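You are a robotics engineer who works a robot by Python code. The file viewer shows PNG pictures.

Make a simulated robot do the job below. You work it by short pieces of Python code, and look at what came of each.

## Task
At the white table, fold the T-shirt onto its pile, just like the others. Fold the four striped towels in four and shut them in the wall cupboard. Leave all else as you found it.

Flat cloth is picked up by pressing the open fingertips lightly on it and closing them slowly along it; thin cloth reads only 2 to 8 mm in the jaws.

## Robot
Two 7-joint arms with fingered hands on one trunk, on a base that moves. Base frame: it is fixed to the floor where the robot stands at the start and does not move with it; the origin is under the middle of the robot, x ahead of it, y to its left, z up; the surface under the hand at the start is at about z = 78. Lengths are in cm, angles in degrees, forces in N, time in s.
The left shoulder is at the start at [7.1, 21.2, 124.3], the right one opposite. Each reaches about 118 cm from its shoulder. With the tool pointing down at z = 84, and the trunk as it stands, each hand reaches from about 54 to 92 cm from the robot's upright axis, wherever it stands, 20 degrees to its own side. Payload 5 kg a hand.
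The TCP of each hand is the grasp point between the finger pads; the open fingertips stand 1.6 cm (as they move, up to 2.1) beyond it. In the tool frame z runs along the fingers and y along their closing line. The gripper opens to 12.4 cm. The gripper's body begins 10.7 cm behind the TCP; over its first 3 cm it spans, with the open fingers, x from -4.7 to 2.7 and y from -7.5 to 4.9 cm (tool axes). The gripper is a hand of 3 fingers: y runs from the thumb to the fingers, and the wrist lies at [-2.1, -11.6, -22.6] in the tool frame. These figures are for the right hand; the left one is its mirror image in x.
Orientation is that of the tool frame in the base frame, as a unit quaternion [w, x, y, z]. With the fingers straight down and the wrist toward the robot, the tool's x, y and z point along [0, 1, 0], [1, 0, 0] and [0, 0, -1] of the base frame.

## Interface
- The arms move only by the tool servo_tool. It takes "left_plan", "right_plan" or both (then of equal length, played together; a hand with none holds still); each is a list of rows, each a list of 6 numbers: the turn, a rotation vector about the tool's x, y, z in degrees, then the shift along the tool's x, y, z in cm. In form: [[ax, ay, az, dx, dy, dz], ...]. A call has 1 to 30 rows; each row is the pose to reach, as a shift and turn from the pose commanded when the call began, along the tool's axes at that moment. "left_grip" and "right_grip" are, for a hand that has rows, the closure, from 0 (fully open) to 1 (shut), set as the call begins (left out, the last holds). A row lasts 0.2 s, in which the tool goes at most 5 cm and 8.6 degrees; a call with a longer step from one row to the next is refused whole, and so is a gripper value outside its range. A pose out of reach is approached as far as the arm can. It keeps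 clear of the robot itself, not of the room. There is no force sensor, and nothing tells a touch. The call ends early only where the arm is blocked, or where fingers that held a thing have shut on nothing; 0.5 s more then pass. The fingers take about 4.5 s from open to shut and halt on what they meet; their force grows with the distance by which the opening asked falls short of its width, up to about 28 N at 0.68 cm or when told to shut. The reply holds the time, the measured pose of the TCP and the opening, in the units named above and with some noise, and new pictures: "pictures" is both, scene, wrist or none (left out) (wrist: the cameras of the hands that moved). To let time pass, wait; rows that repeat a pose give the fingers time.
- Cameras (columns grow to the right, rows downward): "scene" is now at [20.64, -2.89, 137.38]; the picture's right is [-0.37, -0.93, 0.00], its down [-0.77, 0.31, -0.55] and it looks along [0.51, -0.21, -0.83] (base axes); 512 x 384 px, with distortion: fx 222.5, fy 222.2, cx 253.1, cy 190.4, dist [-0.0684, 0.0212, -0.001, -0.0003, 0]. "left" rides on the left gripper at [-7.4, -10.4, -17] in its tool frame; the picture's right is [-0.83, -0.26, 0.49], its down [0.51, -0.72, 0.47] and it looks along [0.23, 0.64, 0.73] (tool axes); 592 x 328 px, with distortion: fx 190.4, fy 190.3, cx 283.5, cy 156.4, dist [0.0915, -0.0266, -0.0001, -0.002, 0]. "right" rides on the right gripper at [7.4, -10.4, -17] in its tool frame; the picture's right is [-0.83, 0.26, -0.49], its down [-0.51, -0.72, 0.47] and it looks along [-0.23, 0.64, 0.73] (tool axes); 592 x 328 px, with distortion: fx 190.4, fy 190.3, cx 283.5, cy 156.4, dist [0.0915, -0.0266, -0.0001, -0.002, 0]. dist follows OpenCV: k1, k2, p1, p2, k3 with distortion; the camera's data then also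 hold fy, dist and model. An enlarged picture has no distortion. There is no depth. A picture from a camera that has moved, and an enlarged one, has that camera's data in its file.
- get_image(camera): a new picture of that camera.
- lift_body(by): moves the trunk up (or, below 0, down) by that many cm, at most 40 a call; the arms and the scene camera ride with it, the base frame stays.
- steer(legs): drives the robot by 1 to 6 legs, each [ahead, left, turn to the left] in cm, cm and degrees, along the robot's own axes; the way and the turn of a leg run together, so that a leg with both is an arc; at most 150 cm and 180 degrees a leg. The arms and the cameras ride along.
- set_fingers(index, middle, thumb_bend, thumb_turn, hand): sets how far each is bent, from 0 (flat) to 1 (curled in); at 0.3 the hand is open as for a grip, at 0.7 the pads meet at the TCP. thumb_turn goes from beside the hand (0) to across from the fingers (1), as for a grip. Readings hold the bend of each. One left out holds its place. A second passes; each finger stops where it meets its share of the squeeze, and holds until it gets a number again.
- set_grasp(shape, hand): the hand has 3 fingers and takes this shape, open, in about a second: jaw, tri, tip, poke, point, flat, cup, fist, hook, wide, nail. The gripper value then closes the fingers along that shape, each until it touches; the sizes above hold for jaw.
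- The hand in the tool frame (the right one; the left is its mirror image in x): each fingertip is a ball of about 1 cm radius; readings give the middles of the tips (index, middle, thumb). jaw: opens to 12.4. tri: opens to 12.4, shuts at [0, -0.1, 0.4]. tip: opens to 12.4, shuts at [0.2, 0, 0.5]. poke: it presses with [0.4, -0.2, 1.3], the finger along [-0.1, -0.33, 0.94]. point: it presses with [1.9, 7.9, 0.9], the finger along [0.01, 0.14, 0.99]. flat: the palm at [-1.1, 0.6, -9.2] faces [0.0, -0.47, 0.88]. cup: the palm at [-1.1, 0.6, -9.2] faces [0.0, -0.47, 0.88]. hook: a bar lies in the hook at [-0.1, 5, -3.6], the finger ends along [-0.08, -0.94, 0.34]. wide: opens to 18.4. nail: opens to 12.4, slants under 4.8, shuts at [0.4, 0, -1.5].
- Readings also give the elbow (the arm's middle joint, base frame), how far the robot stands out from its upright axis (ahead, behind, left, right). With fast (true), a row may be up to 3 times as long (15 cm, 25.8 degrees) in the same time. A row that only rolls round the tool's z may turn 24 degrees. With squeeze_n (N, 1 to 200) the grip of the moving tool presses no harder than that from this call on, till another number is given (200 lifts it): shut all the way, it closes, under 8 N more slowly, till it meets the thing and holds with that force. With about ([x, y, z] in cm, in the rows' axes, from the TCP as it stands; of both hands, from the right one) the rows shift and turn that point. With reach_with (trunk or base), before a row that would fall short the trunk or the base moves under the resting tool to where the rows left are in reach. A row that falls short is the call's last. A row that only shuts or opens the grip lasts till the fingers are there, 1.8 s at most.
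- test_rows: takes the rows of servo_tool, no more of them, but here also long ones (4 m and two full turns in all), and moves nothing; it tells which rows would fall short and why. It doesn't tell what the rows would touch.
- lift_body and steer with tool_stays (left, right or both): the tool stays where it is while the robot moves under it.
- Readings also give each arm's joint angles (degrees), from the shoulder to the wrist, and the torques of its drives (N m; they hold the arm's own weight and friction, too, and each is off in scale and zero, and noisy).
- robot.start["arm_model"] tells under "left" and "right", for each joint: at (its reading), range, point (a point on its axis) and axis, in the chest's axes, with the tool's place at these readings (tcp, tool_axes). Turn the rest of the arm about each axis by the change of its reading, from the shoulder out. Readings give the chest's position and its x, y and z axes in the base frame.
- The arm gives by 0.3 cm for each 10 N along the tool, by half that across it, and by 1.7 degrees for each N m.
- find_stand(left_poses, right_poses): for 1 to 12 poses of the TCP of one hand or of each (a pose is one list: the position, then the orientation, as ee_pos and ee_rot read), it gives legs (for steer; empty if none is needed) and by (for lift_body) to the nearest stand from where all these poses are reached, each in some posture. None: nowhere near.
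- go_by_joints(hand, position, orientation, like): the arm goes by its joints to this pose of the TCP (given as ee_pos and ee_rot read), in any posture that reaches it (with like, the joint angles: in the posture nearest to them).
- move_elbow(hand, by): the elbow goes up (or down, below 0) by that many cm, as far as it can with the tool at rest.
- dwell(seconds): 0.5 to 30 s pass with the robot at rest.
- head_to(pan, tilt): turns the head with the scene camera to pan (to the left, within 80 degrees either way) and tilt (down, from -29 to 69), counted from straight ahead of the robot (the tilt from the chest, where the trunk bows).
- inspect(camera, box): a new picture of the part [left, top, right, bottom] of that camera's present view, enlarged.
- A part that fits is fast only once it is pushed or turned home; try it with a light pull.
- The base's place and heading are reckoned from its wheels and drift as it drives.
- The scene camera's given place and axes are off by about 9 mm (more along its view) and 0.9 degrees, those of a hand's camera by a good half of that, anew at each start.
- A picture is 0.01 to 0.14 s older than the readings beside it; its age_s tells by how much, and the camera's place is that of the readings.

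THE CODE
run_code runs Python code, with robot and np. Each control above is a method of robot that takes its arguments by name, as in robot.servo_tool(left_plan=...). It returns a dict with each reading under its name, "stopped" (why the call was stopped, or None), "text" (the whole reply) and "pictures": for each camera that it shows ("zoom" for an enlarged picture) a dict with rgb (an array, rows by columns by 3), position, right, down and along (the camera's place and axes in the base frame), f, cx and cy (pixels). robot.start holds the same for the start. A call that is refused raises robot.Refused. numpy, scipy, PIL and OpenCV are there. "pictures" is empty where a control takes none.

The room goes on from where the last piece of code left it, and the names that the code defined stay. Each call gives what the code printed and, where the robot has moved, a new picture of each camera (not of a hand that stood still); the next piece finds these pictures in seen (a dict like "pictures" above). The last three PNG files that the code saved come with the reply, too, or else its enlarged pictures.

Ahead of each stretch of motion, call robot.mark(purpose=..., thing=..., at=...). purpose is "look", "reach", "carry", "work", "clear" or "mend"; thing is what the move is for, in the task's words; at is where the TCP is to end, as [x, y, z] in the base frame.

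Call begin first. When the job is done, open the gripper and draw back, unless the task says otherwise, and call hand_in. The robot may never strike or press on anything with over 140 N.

Request:
begin()

```text
The code runs in /workdir/runs/start0.
t: 0.0
left_ee_pos: [69.12, 23.82, 89.41]
left_ee_rot: [0.002, 0.709, 0.705, 0.001]
left_width: 12.36
left_shape: jaw
left_bend: [0.3, 0.3, 0.3, 0.97]
left_fingertips: [[-0.88, 7.12, 0.38], [1.66, 7.08, 0.44], [0.01, -7.15, 0.25]]
left_joint angles: [46.8, 21.0, -7.6, 120.4, 17.9, -98.9, 16.8]
left_joint torques: [25.45, 11.39, 7.27, 16.3, -0.39, 1.06, 0.43]
left_elbow: [25.68, 37.9, 83.41]
right_ee_pos: [70.45, -44.54, 87.47]
right_ee_rot: [0.003, 0.705, 0.71, 0.002]
right_width: 12.36
right_shape: jaw
right_bend: [0.3, 0.3, 0.3, 0.97]
right_fingertips: [[0.91, 7.1, 0.33], [-1.63, 7.23, 0.5], [-0.04, -7.16, 0.24]]
right_joint angles: [47.7, 64.0, -21.9, 109.0, 49.8, -65.2, 29.0]
right_joint torques: [21.4, 26.68, 17.84, 7.69, -0.14, 0.75, -0.05]
right_elbow: [18.12, -63.58, 104.7]
trunk travel left (down, up): [-43.7, 12.6]
robot x, y, heading: [-0.22, -0.53, 0.1]
stands out: [80.0, 26.0, 46.0, 73.0]
chest position: [5.3, -0.01, 125.2]
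chest axes: [[0.892, 0.0, -0.452], [0.0, 1.0, 0.0], [0.452, 0.0, 0.892]]
head pan, tilt: [-21.8, 56.4]
at 0 s; pictures: scene, right, left
```

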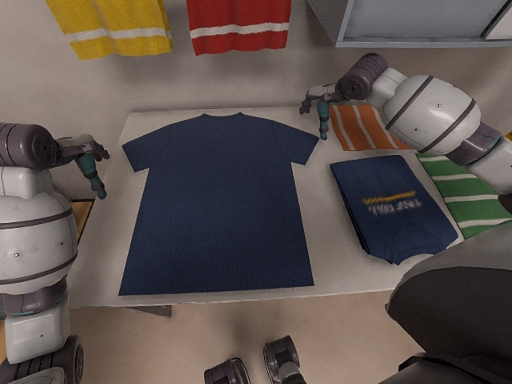

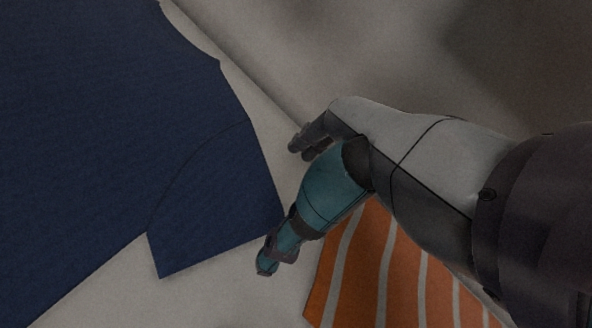

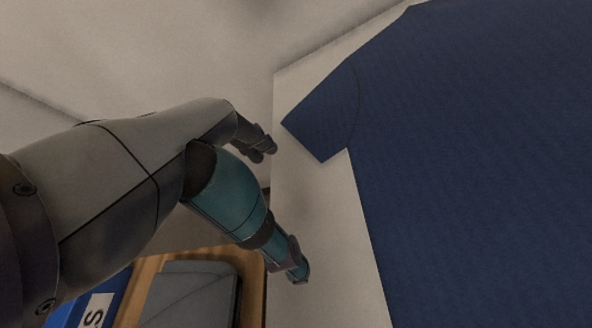

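```python
import numpy as np, cv2, json
from PIL import Image
print(robot.start.keys())
print(robot.start['text'])
for k,v in robot.start['pictures'].items():
    print(k, {a:(b if a!='rgb' else b.shape) for a,b in v.items()})
print(json.dumps(robot.start['arm_model'],default=str))
r=robot.inspect(camera='scene',box=[310,130,480,280])
print({a:(b if a!='rgb' else b.shape) for a,b in r['pictures']['zoom'].items()})
r=robot.inspect(camera='scene',box=[100,90,340,310])
```

```text
dict_keys(['stopped', 'text', 't', 'left_ee_pos', 'left_ee_rot', 'left_width', 'left_shape', 'left_bend', 'left_fingertips', 'left_joint angles', 'left_joint torques', 'left_elbow', 'right_ee_pos', 'right_ee_rot', 'right_width', 'right_shape', 'right_bend', 'right_fingertips', 'right_joint angles', 'right_joint torques', 'right_elbow', 'trunk travel left (down, up)', 'robot x, y, heading', 'stands out', 'chest position', 'chest axes', 'head pan, tilt', 'pictures', 'arm_model'])
t: 0.0
left_ee_pos: [69.12, 23.82, 89.41]
left_ee_rot: [0.002, 0.709, 0.705, 0.001]
left_width: 12.36
left_shape: jaw
left_bend: [0.3, 0.3, 0.3, 0.97]
left_fingertips: [[-0.88, 7.12, 0.38], [1.66, 7.08, 0.44], [0.01, -7.15, 0.25]]
left_joint angles: [46.8, 21.0, -7.6, 120.4, 17.9, -98.9, 16.8]
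left_joint torques: [25.45, 11.39, 7.27, 16.3, -0.39, 1.06, 0.43]
left_elbow: [25.68, 37.9, 83.41]
right_ee_pos: [70.45, -44.54, 87.47]
right_ee_rot: [0.003, 0.705, 0.71, 0.002]
right_width: 12.36
right_shape: jaw
right_bend: [0.3, 0.3, 0.3, 0.97]
right_fingertips: [[0.91, 7.1, 0.33], [-1.63, 7.23, 0.5], [-0.04, -7.16, 0.24]]
right_joint angles: [47.7, 64.0, -21.9, 109.0, 49.8, -65.2, 29.0]
right_joint torques: [21.4, 26.68, 17.84, 7.69, -0.14, 0.75, -0.05]
right_elbow: [18.12, -63.58, 104.7]
trunk travel left (down, up): [-43.7, 12.6]
robot x, y, heading: [-0.22, -0.53, 0.1]
stands out: [80.0, 26.0, 46.0, 73.0]
chest position: [5.3, -0.01, 125.2]
chest axes: [[0.892, 0.0, -0.452], [0.0, 1.0, 0.0], [0.452, 0.0, 0.892]]
head pan, tilt: [-21.8, 56.4]
scene {'position': array([ 20.64,  -2.89, 137.38]), 'right': array([-0.3716, -0.9284,  0.    ]), 'down': array([-0.7734,  0.3096, -0.5531]), 'along': array([ 0.5135, -0.2056, -0.8331]), 'f': 222.5, 'cx': 253.1, 'cy': 190.4, 'fy': 222.2, 'dist': array([-0.0684,  0.0212, -0.001 , -0.0003,  0.    ]), 'model': 'radial', 'age_s': 0.026, 'rgb': (384, 512, 3)}
right {'position': array([ 59.85, -37.13, 104.42]), 'right': array([ 0.2635, -0.8277,  0.4955]), 'down': array([-0.7136, -0.5129, -0.4772]), 'along': array([ 0.6491, -0.2279, -0.7258]), 'f': 190.4, 'cx': 283.5, 'cy': 156.4, 'fy': 190.3, 'dist': array([ 0.0915, -0.0266, -0.0001, -0.002 ,  0.    ]), 'model': 'radial', 'age_s': 0.043, 'rgb': (328, 592, 3)}
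left {'position': array([ 58.63,  16.58, 106.44]), 'right': array([-0.2626, -0.8297, -0.4926]), 'down': array([-0.7168,  0.5096, -0.476 ]), 'along': array([ 0.6459,  0.2281, -0.7286]), 'f': 190.4, 'cx': 283.5, 'cy': 156.4, 'fy': 190.3, 'dist': array([ 0.0915, -0.0266, -0.0001, -0.002 ,  0.    ]), 'model': 'radial', 'age_s': 0.022, 'rgb': (328, 592, 3)}
{"left": {"at": [46.76, 21.04, -7.63, 120.35, 17.93, -98.89, 16.85], "range": [[-66.0, 170.0], [-23.0, 147.0], [-147.0, 147.0], [2.0, 144.0], [-164.0, 164.0], [-115.0, 115.0], [-172.0, 172.0]], "point": [[2.0, 12.79, 0.0], [2.0, 21.17, 0.0], [11.76, 26.33, -9.18], [37.09, 37.9, -28.11], [44.34, 34.72, -15.87], [52.52, 26.06, 11.69], [57.47, 26.03, 9.29]], "axis": [[0.0, -1.0, 0.0], [0.6851, 0.0, 0.7285], [-0.6799, -0.3591, 0.6394], [0.1682, -0.925, -0.3406], [-0.2724, 0.2884, -0.9179], [-0.1316, -0.9562, -0.2614], [-0.8996, 0.0045, 0.4367]], "slides": [false, false, false, false, false, false, false], "tcp": [73.09, 23.82, -3.11], "tool_axes": [[0.0053, 1.0, 0.0007], [0.8901, -0.005, 0.4556], [0.4556, -0.0018, -0.8902]]}, "right": {"at": [47.67, 63.95, -21.87, 108.98, 49.78, -65.25, 29.02], "range": [[-66.0, 170.0], [-23.0, 147.0], [-147.0, 147.0], [2.0, 144.0], [-164.0, 164.0], [-115.0, 115.0], [-172.0, 172.0]], "point": [[2.0, -12.8, 0.0], [2.0, -21.17, 0.0], [6.66, -34.07, -4.24], [20.66, -63.57, -12.49], [32.95, -60.11, -5.44], [54.55, -46.7, 10.52], [59.51, -46.68, 8.14]], "axis": [[0.0, -1.0, 0.0], [-0.6734, 0.0, -0.7392], [0.3246, -0.8984, -0.2957], [-0.3655, -0.4075, 0.8369], [0.7194, 0.4468, 0.5318], [0.215, -0.8713, 0.4412], [0.901, 0.0027, -0.4338]], "slides": [false, false, false, false, false, false, false], "tcp": [75.17, -44.52, -4.22], "tool_axes": [[-0.0052, 1.0, -0.0046], [0.8887, 0.0067, 0.4585], [0.4585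, -0.0017, -0.8887]]}}
{'position': array([ 20.64,  -2.89, 137.38]), 'right': array([-0.3716, -0.9284,  0.    ]), 'down': array([-0.7734,  0.3096, -0.5531]), 'along': array([ 0.5135, -0.2056, -0.8331]), 'f': 538.1, 'cx': -103.8, 'cy': 153.5, 'age_s': 0.026, 'rgb': (384, 512, 3)}
at 0 s; pictures: 002_zoom.png, 003_zoom.png
```

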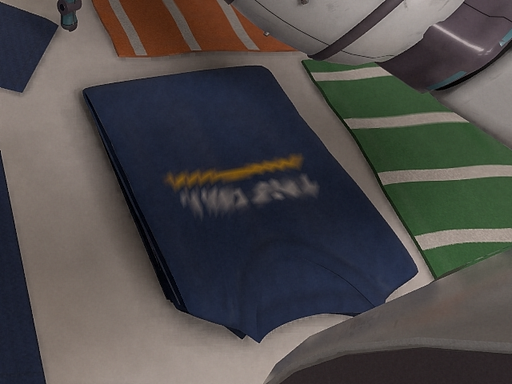

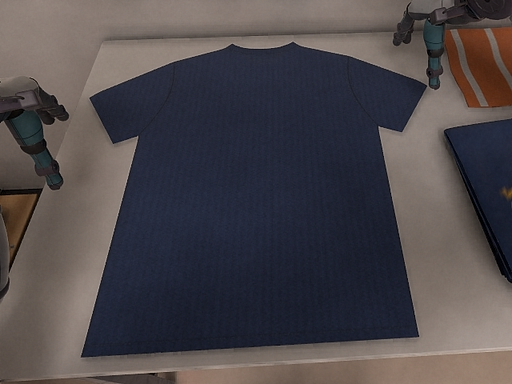

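```python
import os
PICS={}
def keep(name,p):
    PICS[name]=p
    return p
def save(name,p,scale=1):
    im=Image.fromarray(p['rgb'] if isinstance(p,dict) else p)
    if scale!=1: im=im.resize((int(im.width*scale),int(im.height*scale)),Image.LANCZOS)
    im.save(name+'.png')
keep('s0',robot.start['pictures']['scene']);keep('l0',robot.start['pictures']['left']);keep('r0',robot.start['pictures']['right'])
robot.mark(purpose='look',thing='towels and wall cupboard',at=[70.45,-44.54,87.47])
r=robot.head_to(pan=-25,tilt=15); keep('s1',r['pictures']['scene']); save('s1',PICS['s1'],2)
r=robot.head_to(pan=-62,tilt=20); keep('s2',r['pictures']['scene']); save('s2',PICS['s2'],2)
print(r['text'])
```

```text
t: 2.9
left_ee_pos: [69.12, 23.82, 89.42]
left_ee_rot: [0.002, 0.709, 0.705, 0.001]
left_width: 12.36
left_shape: jaw
left_bend: [0.3, 0.3, 0.3, 0.97]
left_fingertips: [[-0.88, 7.12, 0.38], [1.66, 7.08, 0.44], [0.01, -7.15, 0.25]]
left_joint angles: [46.8, 21.0, -7.6, 120.4, 17.9, -98.9, 16.8]
left_joint torques: [25.89, 11.43, 7.49, 16.06, -0.26, 1.07, 0.21]
left_elbow: [25.68, 37.9, 83.41]
right_ee_pos: [70.45, -44.54, 87.47]
right_ee_rot: [0.003, 0.705, 0.71, 0.002]
right_width: 12.36
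right_shape: jaw
right_bend: [0.3, 0.3, 0.3, 0.97]
right_fingertips: [[0.91, 7.1, 0.33], [-1.63, 7.23, 0.5], [-0.04, -7.16, 0.24]]
right_joint angles: [47.7, 64.0, -21.9, 109.0, 49.8, -65.2, 29.0]
right_joint torques: [21.44, 26.02, 17.19, 7.38, -0.06, 0.65, -0.09]
right_elbow: [18.12, -63.58, 104.7]
trunk travel left (down, up): [-43.7, 12.6]
robot x, y, heading: [-0.22, -0.53, 0.1]
stands out: [80.0, 26.0, 46.0, 73.0]
chest position: [5.3, -0.01, 125.2]
chest axes: [[0.892, 0.0, -0.452], [0.0, 1.0, 0.0], [0.452, 0.0, 0.892]]
head pan, tilt: [-61.9, 20.0]
at 3 s; pictures: scene, s1.png, s2.png
```

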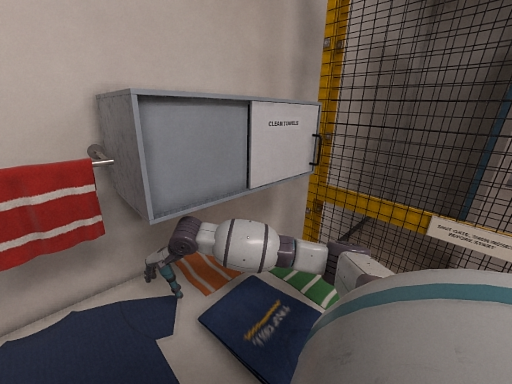

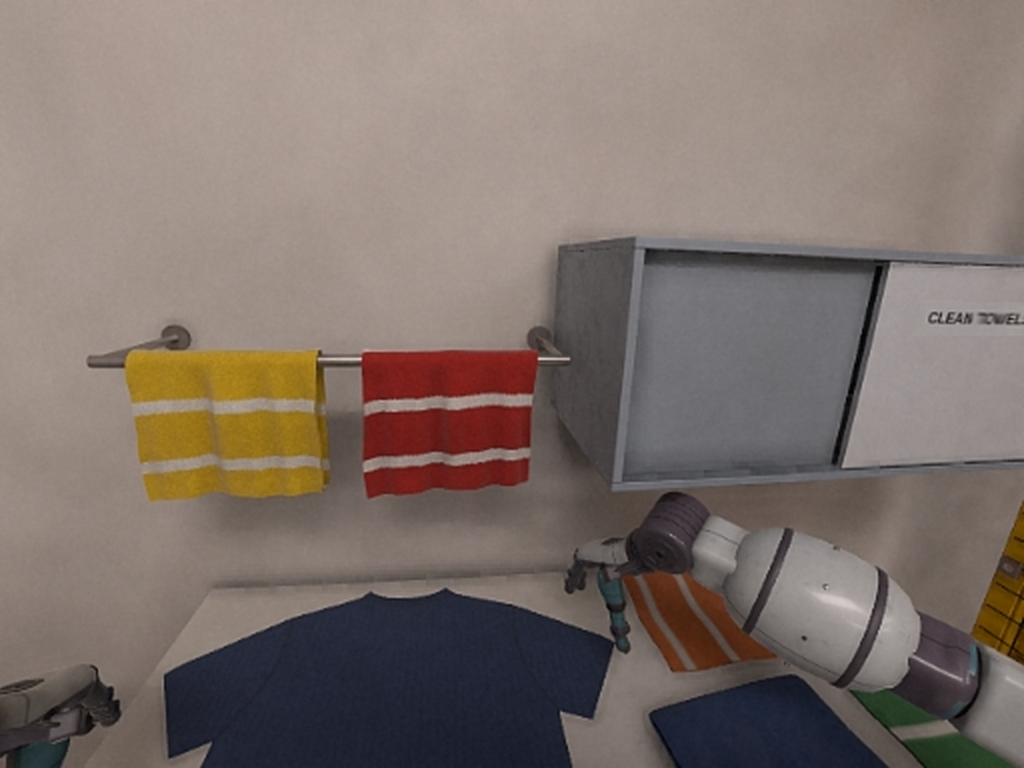

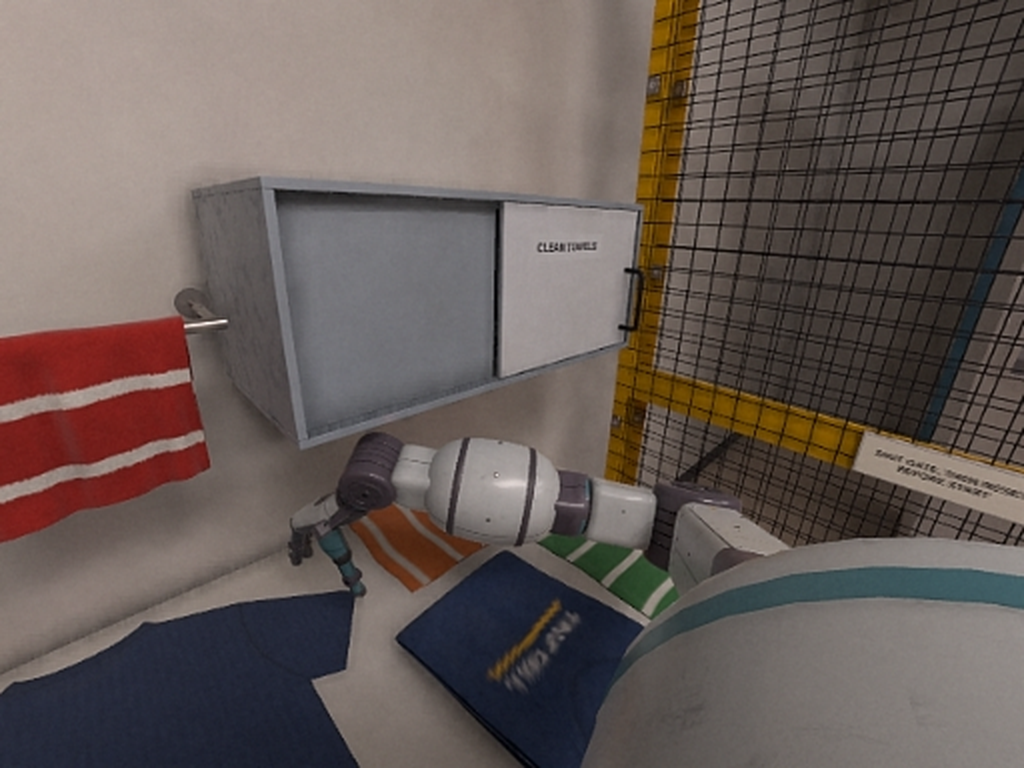

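```python
r=robot.inspect(camera='scene',box=[230,80,350,200]); keep('z_door',r['pictures']['zoom']); save('z_door',PICS['z_door'],1.5)
r=robot.head_to(pan=-78,tilt=50); keep('s3',r['pictures']['scene']); save('s3',PICS['s3'],2)
r=robot.head_to(pan=45,tilt=40); keep('s4',r['pictures']['scene']); save('s4',PICS['s4'],2)
```

```text
at 7 s; pictures: scene, z_door.png, s3.png, s4.png
```

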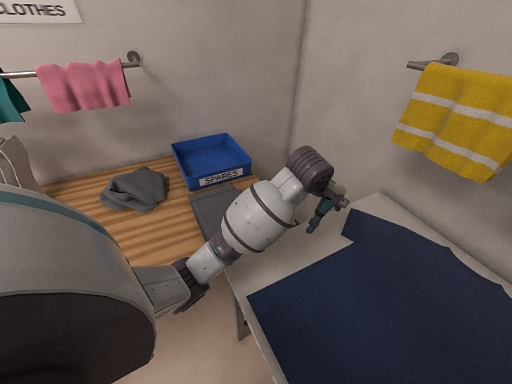

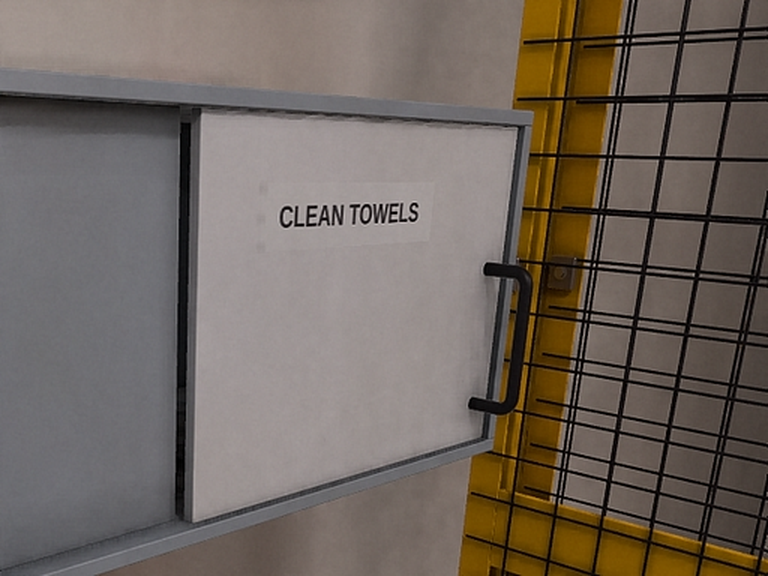

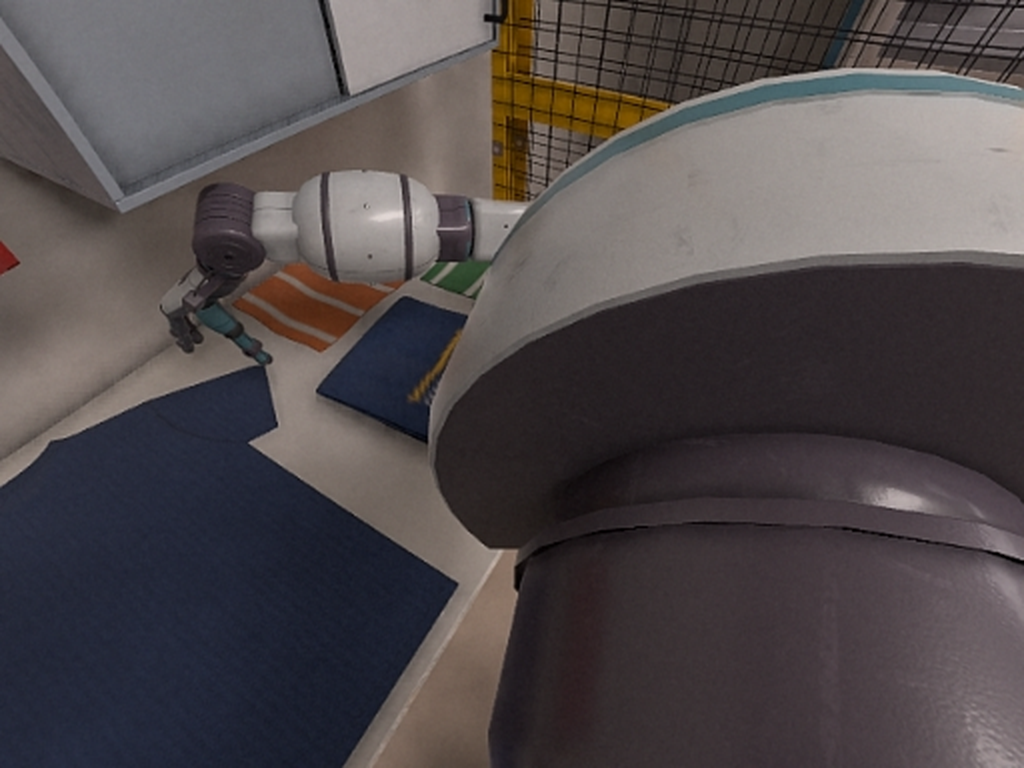

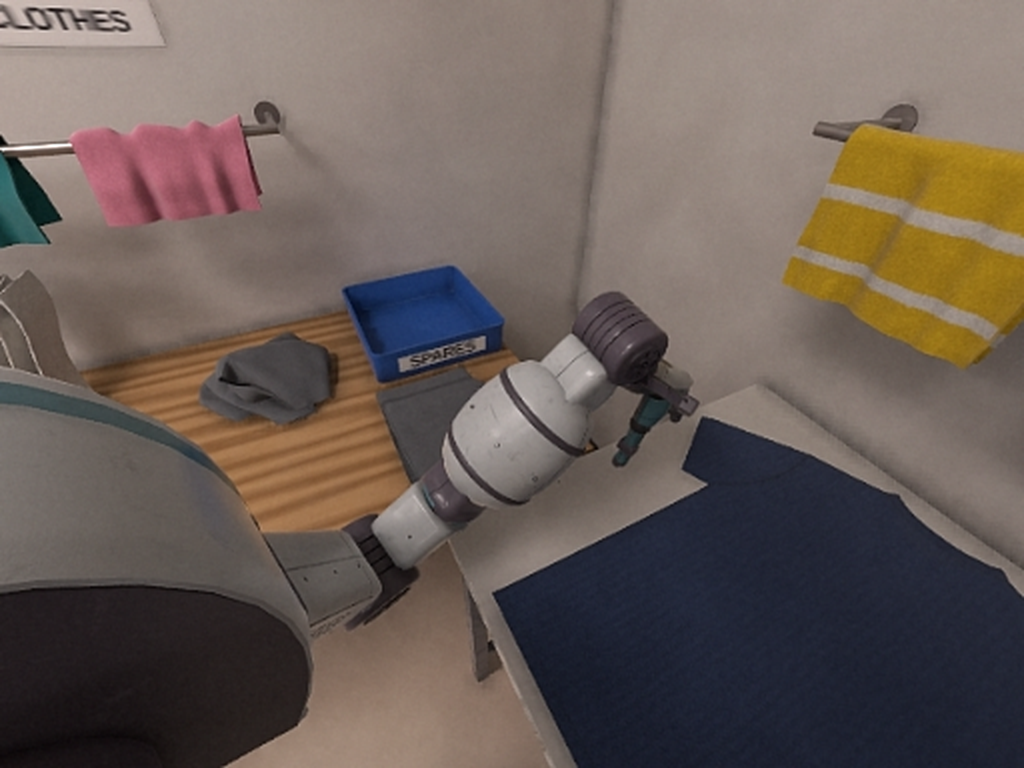

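```python
from scipy.spatial.transform import Rotation as Rot, Slerp
np.set_printoptions(precision=2,suppress=True,linewidth=160)
def Kof(p): return np.array([[p['f'],0,p['cx']],[0,p.get('fy',p['f']),p['cy']],[0,0,1.]])
def Dof(p): return np.array(p.get('dist',np.zeros(5)),float)
def Rof(p): return np.stack([p['right'],p['down'],p['along']],1)
def ray(p,uv):
    n=cv2.undistortPointsIter(np.array([[uv]],float),Kof(p),Dof(p),None,None,(3,50,1e-8))[0,0]
    d=Rof(p)@np.array([n[0],n[1],1.]); return np.array(p['position'],float),d/np.linalg.norm(d)
def onz(p,uv,z):
    o,d=ray(p,uv); return o+d*(z-o[2])/d[2]
def onplane(p,uv,P0,n):
    o,d=ray(p,uv); return o+d*np.dot(np.array(P0)-o,n)/np.dot(d,n)
def proj(p,P):
    P=np.atleast_2d(np.array(P,float)); c=(P-p['position'])@Rof(p)
    x=c[:,0]/c[:,2];y=c[:,1]/c[:,2];k=Dof(p);r2=x*x+y*y
    rad=1+k[0]*r2+k[1]*r2**2+k[4]*r2**3
    xd=x*rad+2*k[2]*x*y+k[3]*(r2+2*x*x); yd=y*rad+k[2]*(r2+2*y*y)+2*k[3]*x*y
    uv=np.stack([p['f']*xd+p['cx'],p.get('fy',p['f'])*yd+p['cy']],1)
    uv[(c[:,2]<=0)|(r2>3.6)]=-1000
    return uv
def tri(*obs):
    A=np.zeros((3,3));b=np.zeros(3);rs=[]
    for p,uv in obs:
        o,d=ray(p,uv);M=np.eye(3)-np.outer(d,d);A+=M;b+=M@o;rs.append((o,M))
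    X=np.linalg.solve(A,b); return X,[round(float(np.linalg.norm(M@(X-o))),2) for o,M in rs]
s0,l0,r0,s1,s2,s3,s4=[PICS[k] for k in ['s0','l0','r0','s1','s2','s3','s4']]
print('sleeve R tip',tri((s0,(319,138)),(r0,(283,215))))
print('sleeve R low',tri((s0,(306,165)),(r0,(160,279))))
print('armpit R',tri((s0,(292,163)),(r0,(147,232))))
print('sleeve L tip',tri((s0,(122,146)),(l0,(281,123))))
print('sleeve L low',tri((s0,(134,172)),(l0,(322,163))))
print('armpit L',tri((s0,(148,169)),(l0,(348,148))))
print('table corner',tri((s0,(129,112)),(l0,(273,73))))
for n,uv in dict(tfl=(129,112),tf2=(300,106),tn1=(75,307),tn2=(390,290),tl=(85,230),hemL=(119,295),hemR=(314,285)).items(): print(n,onz(s0,uv,78))
```

```text
sleeve R tip (array([ 72.59, -50.3 ,  76.5 ]), [1.39, 1.39])
sleeve R low (array([ 60.54, -38.18,  78.09]), [0.51, 0.51])
armpit R (array([ 63.71, -34.42,  77.53]), [0.56, 0.56])
sleeve L tip (array([110.12,  26.39,  64.71]), [0.57, 0.57])
sleeve L low (array([78.58, 18.47, 78.06]), [1.05, 1.05])
armpit L (array([79.23, 13.66, 77.  ]), [0.75, 0.75])
table corner (array([127.51,  20.08,  70.63]), [0.52, 0.52])
tfl [115.    17.17  78.  ]
tf2 [ 90.61 -52.89  78.  ]
tn1 [41.43 36.   78.  ]
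tn2 [ 16.08 -38.5   78.  ]
tl [62.59 33.84 78.  ]
hemL [40.43 25.39 78.  ]
hemR [ 24.76 -21.16  78.  ]
at 7 s; pictures: none, as the robot has not moved
```

```python
TH=np.radians(-19.0)
RT=np.array([[np.cos(TH),-np.sin(TH),0],[np.sin(TH),np.cos(TH),0],[0,0,1]])
def T2B(p): return np.array(p,float)@RT.T
def B2T(p): return np.array(p,float)@RT
def ortho(p,xr=(15,115),yr=(-120,70),z=78,s=6,grid=10):
    xs=np.arange(xr[1],xr[0],-1/s); ys=np.arange(yr[1],yr[0],-1/s)
    Y,X=np.meshgrid(ys,xs)
    P=T2B(np.stack([X.ravel(),Y.ravel(),np.full(X.size,z)],1))
    uv=proj(p,P).astype(np.float32).reshape(X.shape+(2,))
    im=cv2.remap(np.ascontiguousarray(p['rgb']),uv[...,0],uv[...,1],cv2.INTER_CUBIC)
    im=(255*(im/255.)**0.7).astype(np.uint8)
    if grid:
        ov=im.copy()
        for x in range(int(np.ceil(xr[0]/grid))*grid,int(xr[1])+1,grid):
            r=int(round((xr[1]-x)*s)); cv2.line(ov,(0,r),(im.shape[1],r),(0,255,255),1); cv2.putText(im,str(x),(2,r-2),0,0.4,(255,255,0),1);cv2.putText(ov,str(x),(2,r-2),0,0.4,(255,255,0),1)
        for y in range(int(np.ceil(yr[0]/grid))*grid,int(yr[1])+1,grid):
            c=int(round((yr[1]-y)*s)); cv2.line(ov,(c,0),(c,im.shape[0]),(0,255,255),1); cv2.putText(im,str(y),(c+2,10),0,0.4,(255,255,0),1);cv2.putText(ov,str(y),(c+2,10),0,0.4,(255,255,0),1)
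        im=cv2.addWeighted(im,0.75,ov,0.25,0)
    return im
save('o0',ortho(s0))
save('o2',ortho(s2))
save('o4',ortho(s4,xr=(-30,115),yr=(-20,150),s=5))
```

```text
at 7 s; pictures: o0.png, o2.png, o4.png
```

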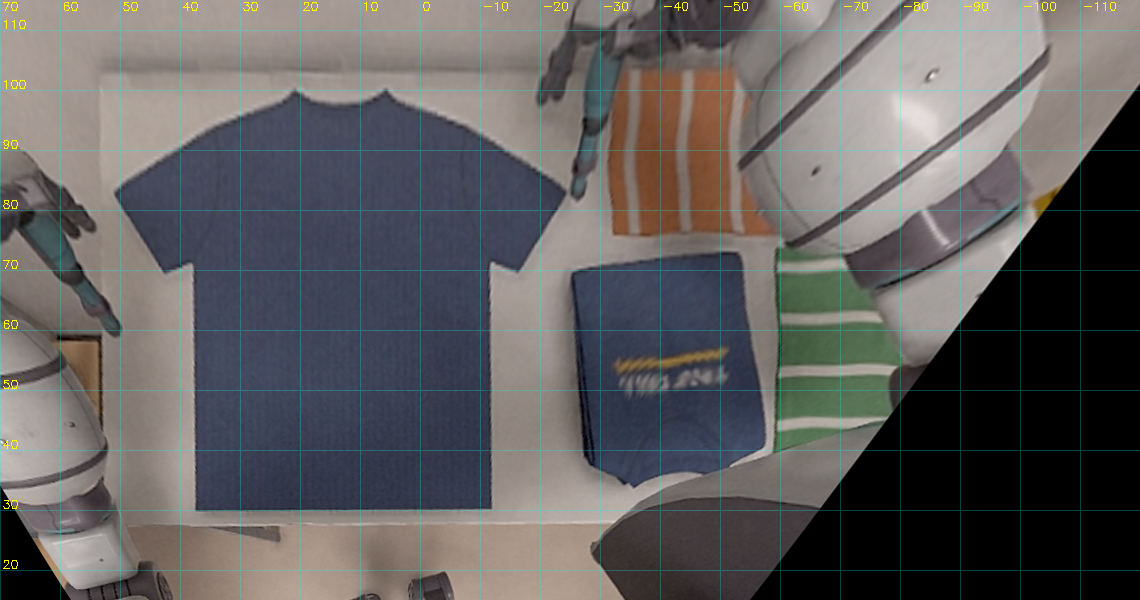

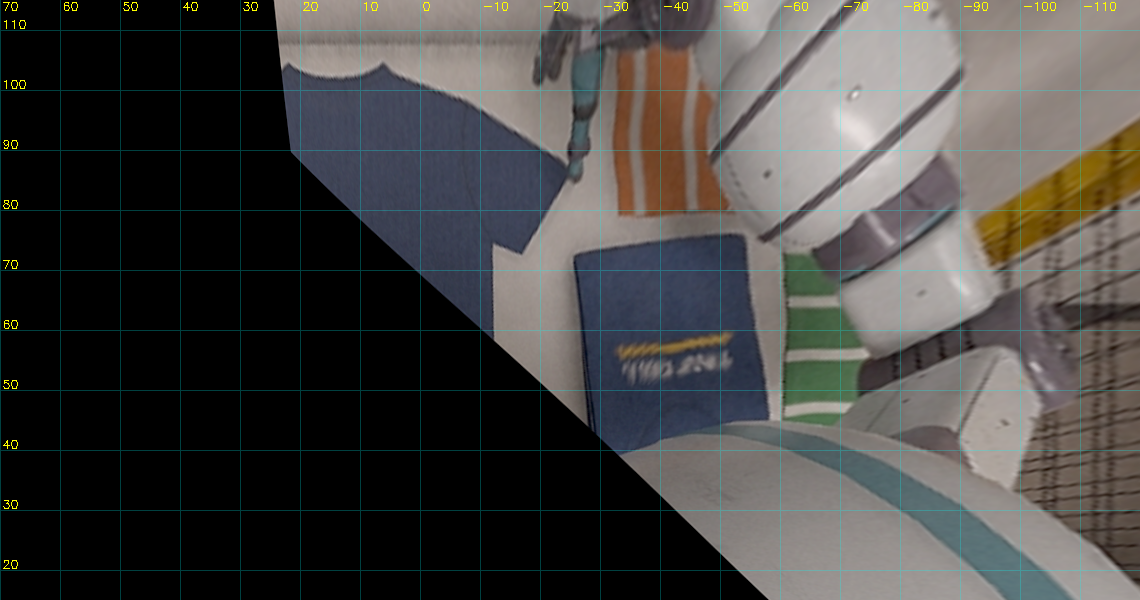

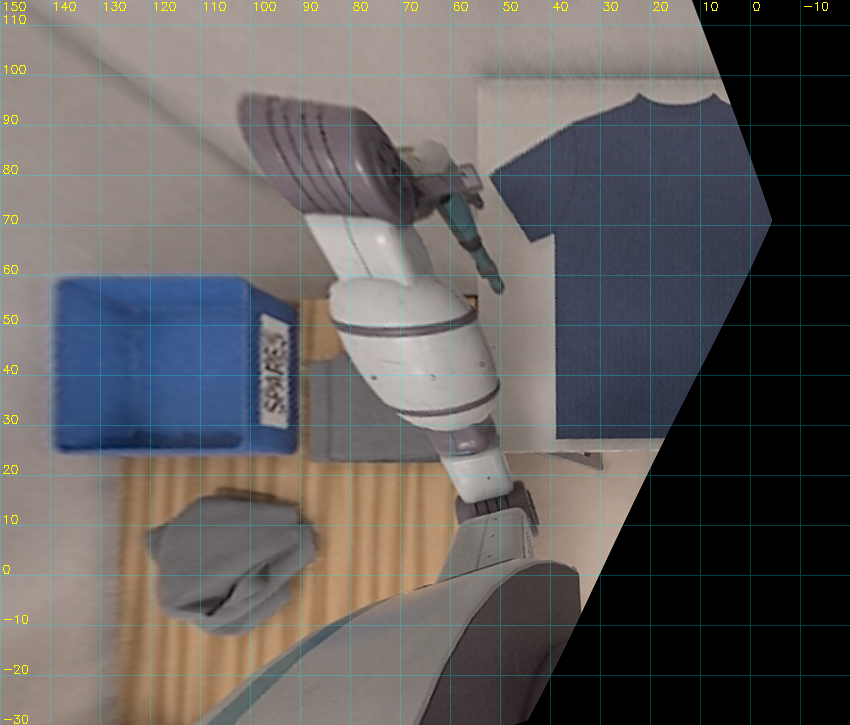

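```python
def crop(p,box,sc=4,gam=0.7,step=10):
    l,t,r_,b=box
    im=p['rgb'][t:b,l:r_]
    im=cv2.resize(im,None,fx=sc,fy=sc,interpolation=cv2.INTER_CUBIC)
    im=np.ascontiguousarray((255*(im/255.)**gam).astype(np.uint8))
    if step:
        for x in range(int(np.ceil(l/step))*step,r_,step):
            c=int((x-l+0.5)*sc); cv2.line(im,(c,0),(c,5),(255,255,0),1)
            if x%(2*step)==0: cv2.putText(im,str(x),(c-10,16),0,0.35,(255,255,0),1)
        for y in range(int(np.ceil(t/step))*step,b,step):
            c=int((y-t+0.5)*sc); cv2.line(im,(0,c),(5,c),(255,255,0),1)
            if y%(2*step)==0: cv2.putText(im,str(y),(7,c+3),0,0.35,(255,255,0),1)
    return im
def edgepts(p,a,b,w=4,n=25,m=0.12):
    g=p['rgb'].astype(np.float32)[...,0]
    g=cv2.GaussianBlur(g,(0,0),0.7)
    a=np.array(a,float);b=np.array(b,float);d=(b-a)/np.linalg.norm(b-a);nr=np.array([-d[1],d[0]])
    out=[]
    ts=np.arange(-w,w+0.01,0.1)
    from scipy.ndimage import map_coordinates
    for s in np.linspace(m,1-m,n):
        c=a+(b-a)*s; pts=c+ts[:,None]*nr
        if pts[:,0].min()<0 or pts[:,1].min()<0 or pts[:,0].max()>g.shape[1]-1 or pts[:,1].max()>g.shape[0]-1: continue
        v=map_coordinates(g,[pts[:,1],pts[:,0]],order=1)
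        gr=np.abs(np.convolve(np.gradient(v),np.ones(9)/9,'same')); gr[:5]=0;gr[-5:]=0
        i=gr.argmax(); sel=slice(max(i-10,0),i+11)
        t=(gr[sel]**2*ts[sel]).sum()/(gr[sel]**2).sum()
        out.append(c+t*nr)
    return np.array(out)
EDG={
 's0':dict(hem=((119,295),(314,285)),sideL=((119,295),(148,169)),sideR=((314,285),(292,163)),cuffL=((122,146),(134,172)),cuffR=((319,138),(306,165)),topL=((122,146),(173,123)),topR=((319,138),(272,120))),
 's1':dict(cuffL=((82,337),(84,378)),cuffR=((306,321),(297,359)),topL=((82,337),(143,310)),topR=((306,321),(257,303)),sideR=((280,356),(285,383))),
 's2':dict(cuffR=((176,296),(173,334)),topR=((176,296),(121,301)),sideR=((156,340),(178,383))),
 's3':dict(cuffR=((132,183),(138,213)),topR=((132,183),(70,203)),sideR=((123,221),(228,292)),hem=((228,292),(175,383))),
 's4':dict(hem=((247,296),(288,383)),sideL=((247,296),(354,242)),cuffL=((351,208),(341,234)),topL=((351,208),(406,227))),
 'l0':dict(cuffL=((281,123),(322,163)),topL=((281,123),(351,54)),sideL=((348,148),(392,327))),
 'r0':dict(cuffR=((283,215),(160,279)),topR=((283,215),(250,119)),sideR=((147,232),(32,327))),
}
EP={}
ims=[]
for k,e in EDG.items():
    p=PICS[k]; im=cv2.resize(p['rgb'],None,fx=2,fy=2)
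    for n_,(a,b) in e.items():
        if k=='r0' and n_=='cuffR': a=(250,241)
        pts=edgepts(p,a,b); EP[k,n_]=pts
        for q in pts: cv2.circle(im,(int(q[0]*2+1),int(q[1]*2+1)),1,(255,0,0),-1)
    ims.append(cv2.resize(im,(768,576)))
save('e1',np.vstack([np.hstack(ims[:2]),np.hstack(ims[2:4])]))
save('e2',np.vstack([np.hstack(ims[4:6]),np.hstack([ims[6],ims[6]*0])]))
for k in ['s0','s1','s2','s3','s4']: print(k,PICS[k]['position'],PICS[k]['along'],PICS[k]['right'],PICS[k]['age_s'])
```

```text
s0 [ 20.64  -2.89 137.38] [ 0.51 -0.21 -0.83] [-0.37 -0.93  0.  ] 0.026
s1 [ 23.01  -4.47 144.31] [ 0.88 -0.41 -0.26] [-0.42 -0.91  0.  ] 0.046
s2 [ 18.37  -9.28 143.4 ] [ 0.44 -0.83 -0.34] [-0.88 -0.47  0.  ] 0.016
s3 [ 15.2   -8.34 138.31] [ 0.13 -0.63 -0.77] [-0.98 -0.21  0.  ] 0.038
s4 [ 20.14   6.7  139.88] [ 0.54  0.54 -0.64] [ 0.71 -0.71  0.  ] 0.046
at 7 s; pictures: e1.png, e2.png
```

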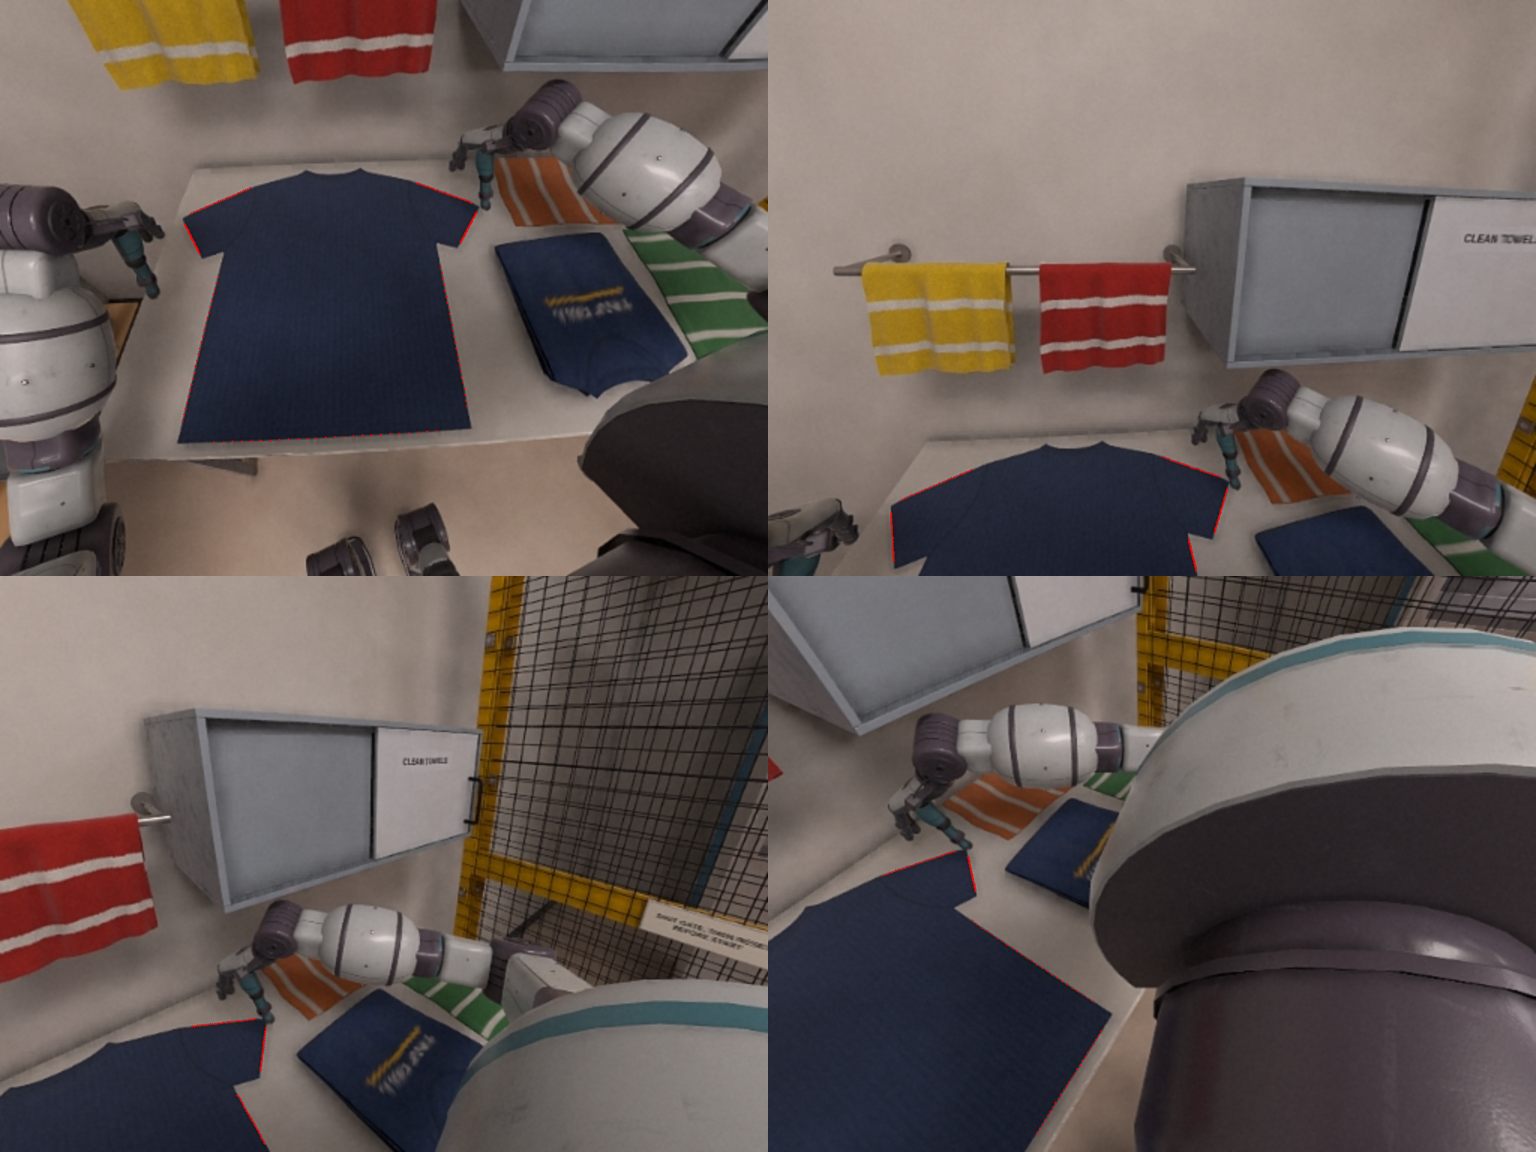

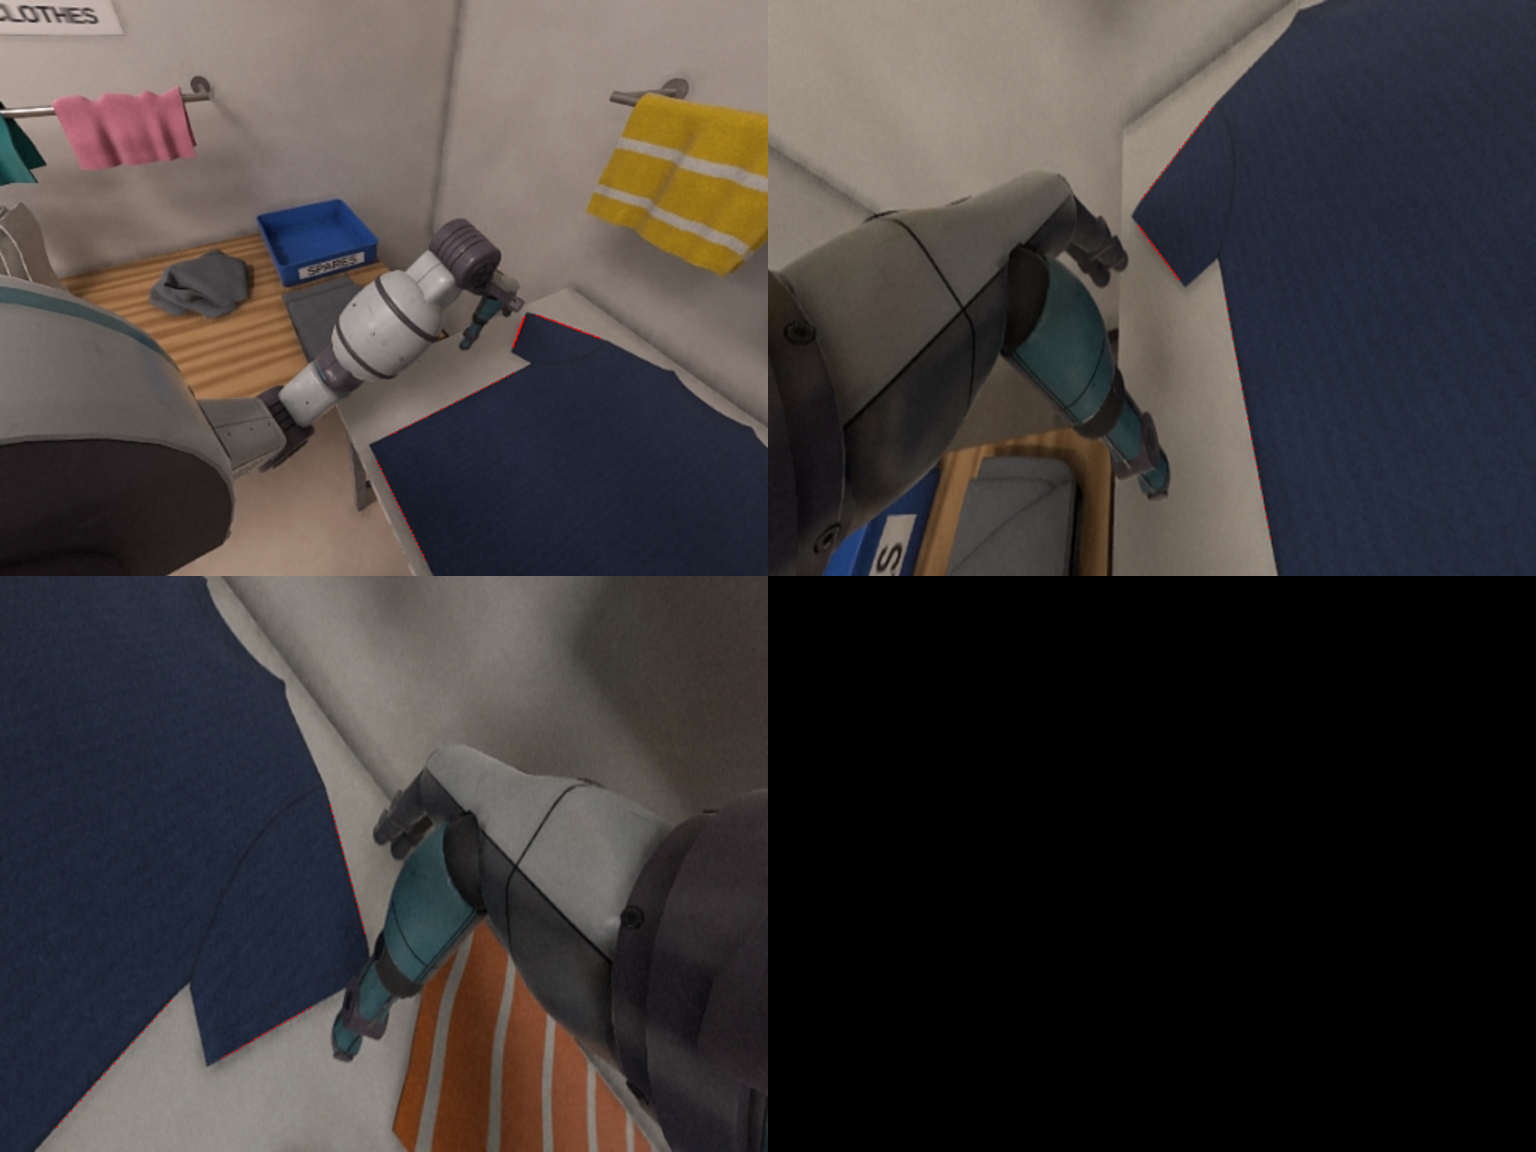

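```python
from scipy.optimize import least_squares
def q2R(q): return Rot.from_quat([q[1],q[2],q[3],q[0]]).as_matrix()
def R2q(R):
    q=Rot.from_matrix(R).as_quat(); return [float(q[3]),float(q[0]),float(q[1]),float(q[2])]
def corr(p,c):
    R=Rof(p); U,_,Vt=np.linalg.svd(R); R=U@Vt
    R2=R@Rot.from_rotvec(np.radians(c[:3])).as_matrix()
    q=dict(p); q['right'],q['down'],q['along']=R2.T; q['position']=p['position']+R@np.array(c[3:6]); return q
names=['hem','sideL','sideR','cuffL','cuffR','topL','topR']
def norm_pts(p,pts):
    n=cv2.undistortPointsIter(pts.reshape(-1,1,2).astype(float),Kof(p),Dof(p),None,None,(3,50,1e-8))[:,0]
    return np.c_[n,np.ones(len(n))]
NP_={k:norm_pts(PICS[k[0]],v) for k,v in EP.items()}
L0=[]
for n_ in names:
    a,b=EDG['s0'][n_]; A=onz(s0,a,78);B=onz(s0,b,78); d=B-A; ang=np.arctan2(d[1],d[0]); L0+=[ang,-np.sin(ang)*A[0]+np.cos(ang)*A[1]]
def res(x):
    cs={'s':x[0:6],'l':x[6:12],'r':x[12:18]}; z=x[18]; L=x[19:].reshape(-1,2); out=[]
    for (k,n_),N in NP_.items():
        p=corr(PICS[k],cs[k[0]]); ang,dd=L[names.index(n_)]
        A=np.array([-np.sin(ang)*dd,np.cos(ang)*dd,z]); d=np.array([np.cos(ang),np.sin(ang),0])
        nrm=np.cross(A-p['position'],d)@Rof(p); nrm/=np.linalg.norm(nrm[:2])
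        out.append((N@nrm)*p['f']/0.3/3)
    out.append(x[0:3]/0.6);out.append(x[3:6]/np.array([.45,.45,.8]));
    for i in (6,12): out.append(x[i:i+3]/0.45);out.append(x[i+3:i+6]/0.4)
    out.append([(z-78)/0.7])
    return np.concatenate(out)
x0=np.r_[np.zeros(18),78,L0]
sol=least_squares(res,x0,loss='soft_l1'); X=sol.x
print(X[:19].round(2), np.sqrt(np.mean(res(X)[:-19]**2))*0.9, np.sqrt(np.mean(res(x0)[:-19]**2))*0.9)
print(np.sqrt(np.diag(np.linalg.inv(sol.jac.T@sol.jac)))[:19])
CAL={'s':X[0:6],'l':X[6:12],'r':X[12:18]}
st=robot.start
def tips(st,h): return np.array(st[h+'_ee_pos'])+np.array(st[h+'_fingertips'])@q2R(st[h+'_ee_rot']).T
ims=[]
for k in ['s0','s1','s2','s3','s4']:
  for h in ['left','right']:
    p=PICS[k]; uv0=proj(p,tips(st,h)); uv=proj(corr(p,CAL['s']),tips(st,h))
    c=uv.mean(0).astype(int)
    if not(30<c[0]<480 and 30<c[1]<350): continue
    box=(c[0]-30,c[1]-30,c[0]+30,c[1]+30); im=crop(p,box,6,step=0)
    for U,col in((uv0,(255,0,0)),(uv,(0,255,0))):
        for u in U: cv2.circle(im,(int((u[0]-box[0]+.5)*6),int((u[1]-box[1]+.5)*6)),3,col,-1)
    ims.append(im)
while len(ims)<6: ims.append(ims[0]*0)
save('tips',np.vstack([np.hstack(ims[:3]),np.hstack(ims[3:6])]))
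ims=[]
for k,h in (('l0','left'),('r0','right')):
    p=PICS[k]; uv0=proj(p,tips(st,h)); uv=proj(corr(p,CAL[k[0]]),tips(st,h))
    box=(220,110,360,300); im=crop(p,box,4,step=0)
    for U,col in((uv0,(255,0,0)),(uv,(0,255,0))):
        for u in U: cv2.circle(im,(int((u[0]-box[0]+.5)*4),int((u[1]-box[1]+.5)*4)),3,col,-1)
    ims.append(im)
save('tips2',np.hstack(ims))
```

```text
[-0.13 -0.7  -1.74  0.74  0.71 -1.4  -0.38  0.02 -0.17  0.17  0.12  0.11 -0.52  0.09  0.26 -0.    0.23 -0.2  77.56] 0.12466006146485213 5.915037051144791
[0.11 0.08 0.04 0.11 0.13 0.09 0.4  0.34 0.29 0.24 0.31 0.35 0.53 0.38 0.37 0.24 0.27 0.36 0.37]
at 7 s; pictures: tips.png, tips2.png
```

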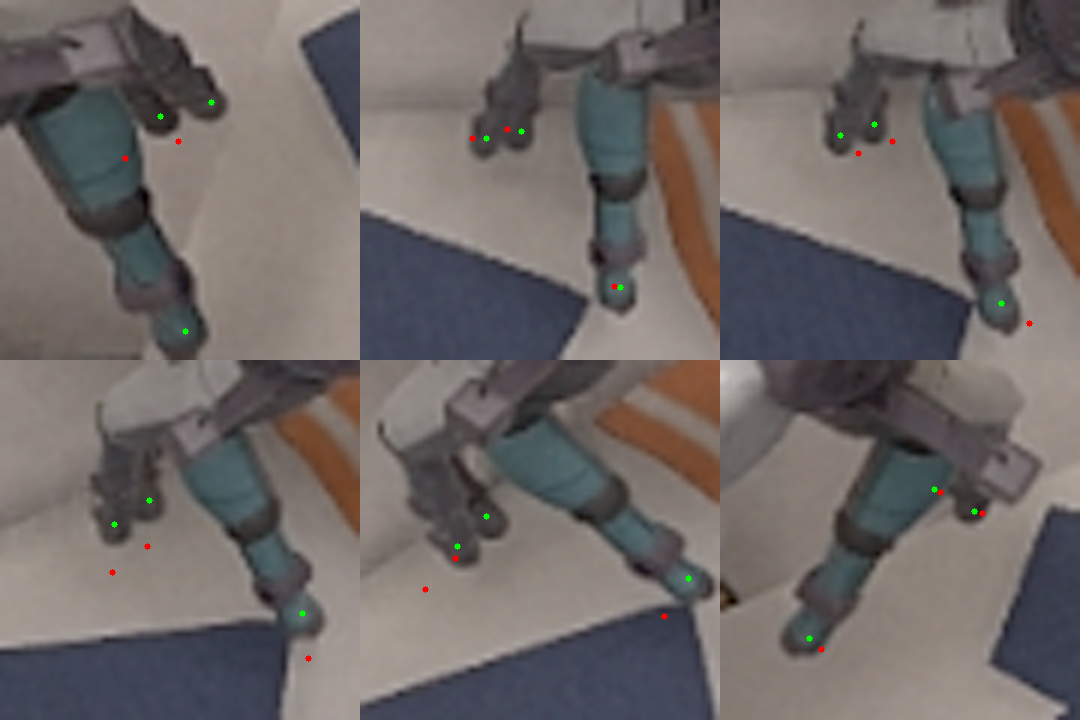

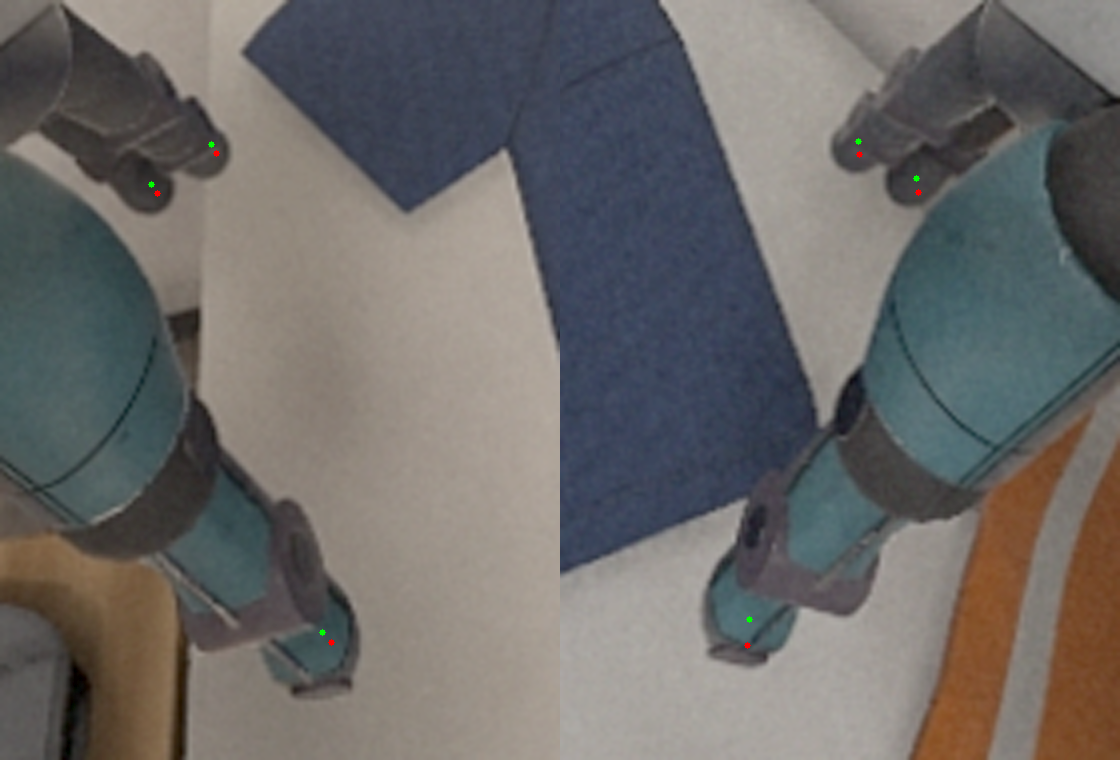

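```python
def C(p,cam='s'): return corr(p,CAL[cam[0]])
S0,S1,S2,S3,S4=[C(PICS[k]) for k in ['s0','s1','s2','s3','s4']]
ZT=77.5
for n_,(a,d) in zip(names,X[19:].reshape(-1,2)): print(n_,np.degrees(a).round(2),round(d,2))
save('o0',ortho(S0,z=ZT))
save('c1',crop(s1,(30,100,400,300),3))
save('c2',crop(s2,(70,70,350,270),4))
```

```text
hem -106.7 28.88
sideL -16.68 36.11
sideR -16.73 -14.13
cuffL -164.7 1.76
cuffR 131.3 -20.43
topL -74.67 96.81
topR 41.39 -85.19
at 7 s; pictures: o0.png, c1.png, c2.png
```

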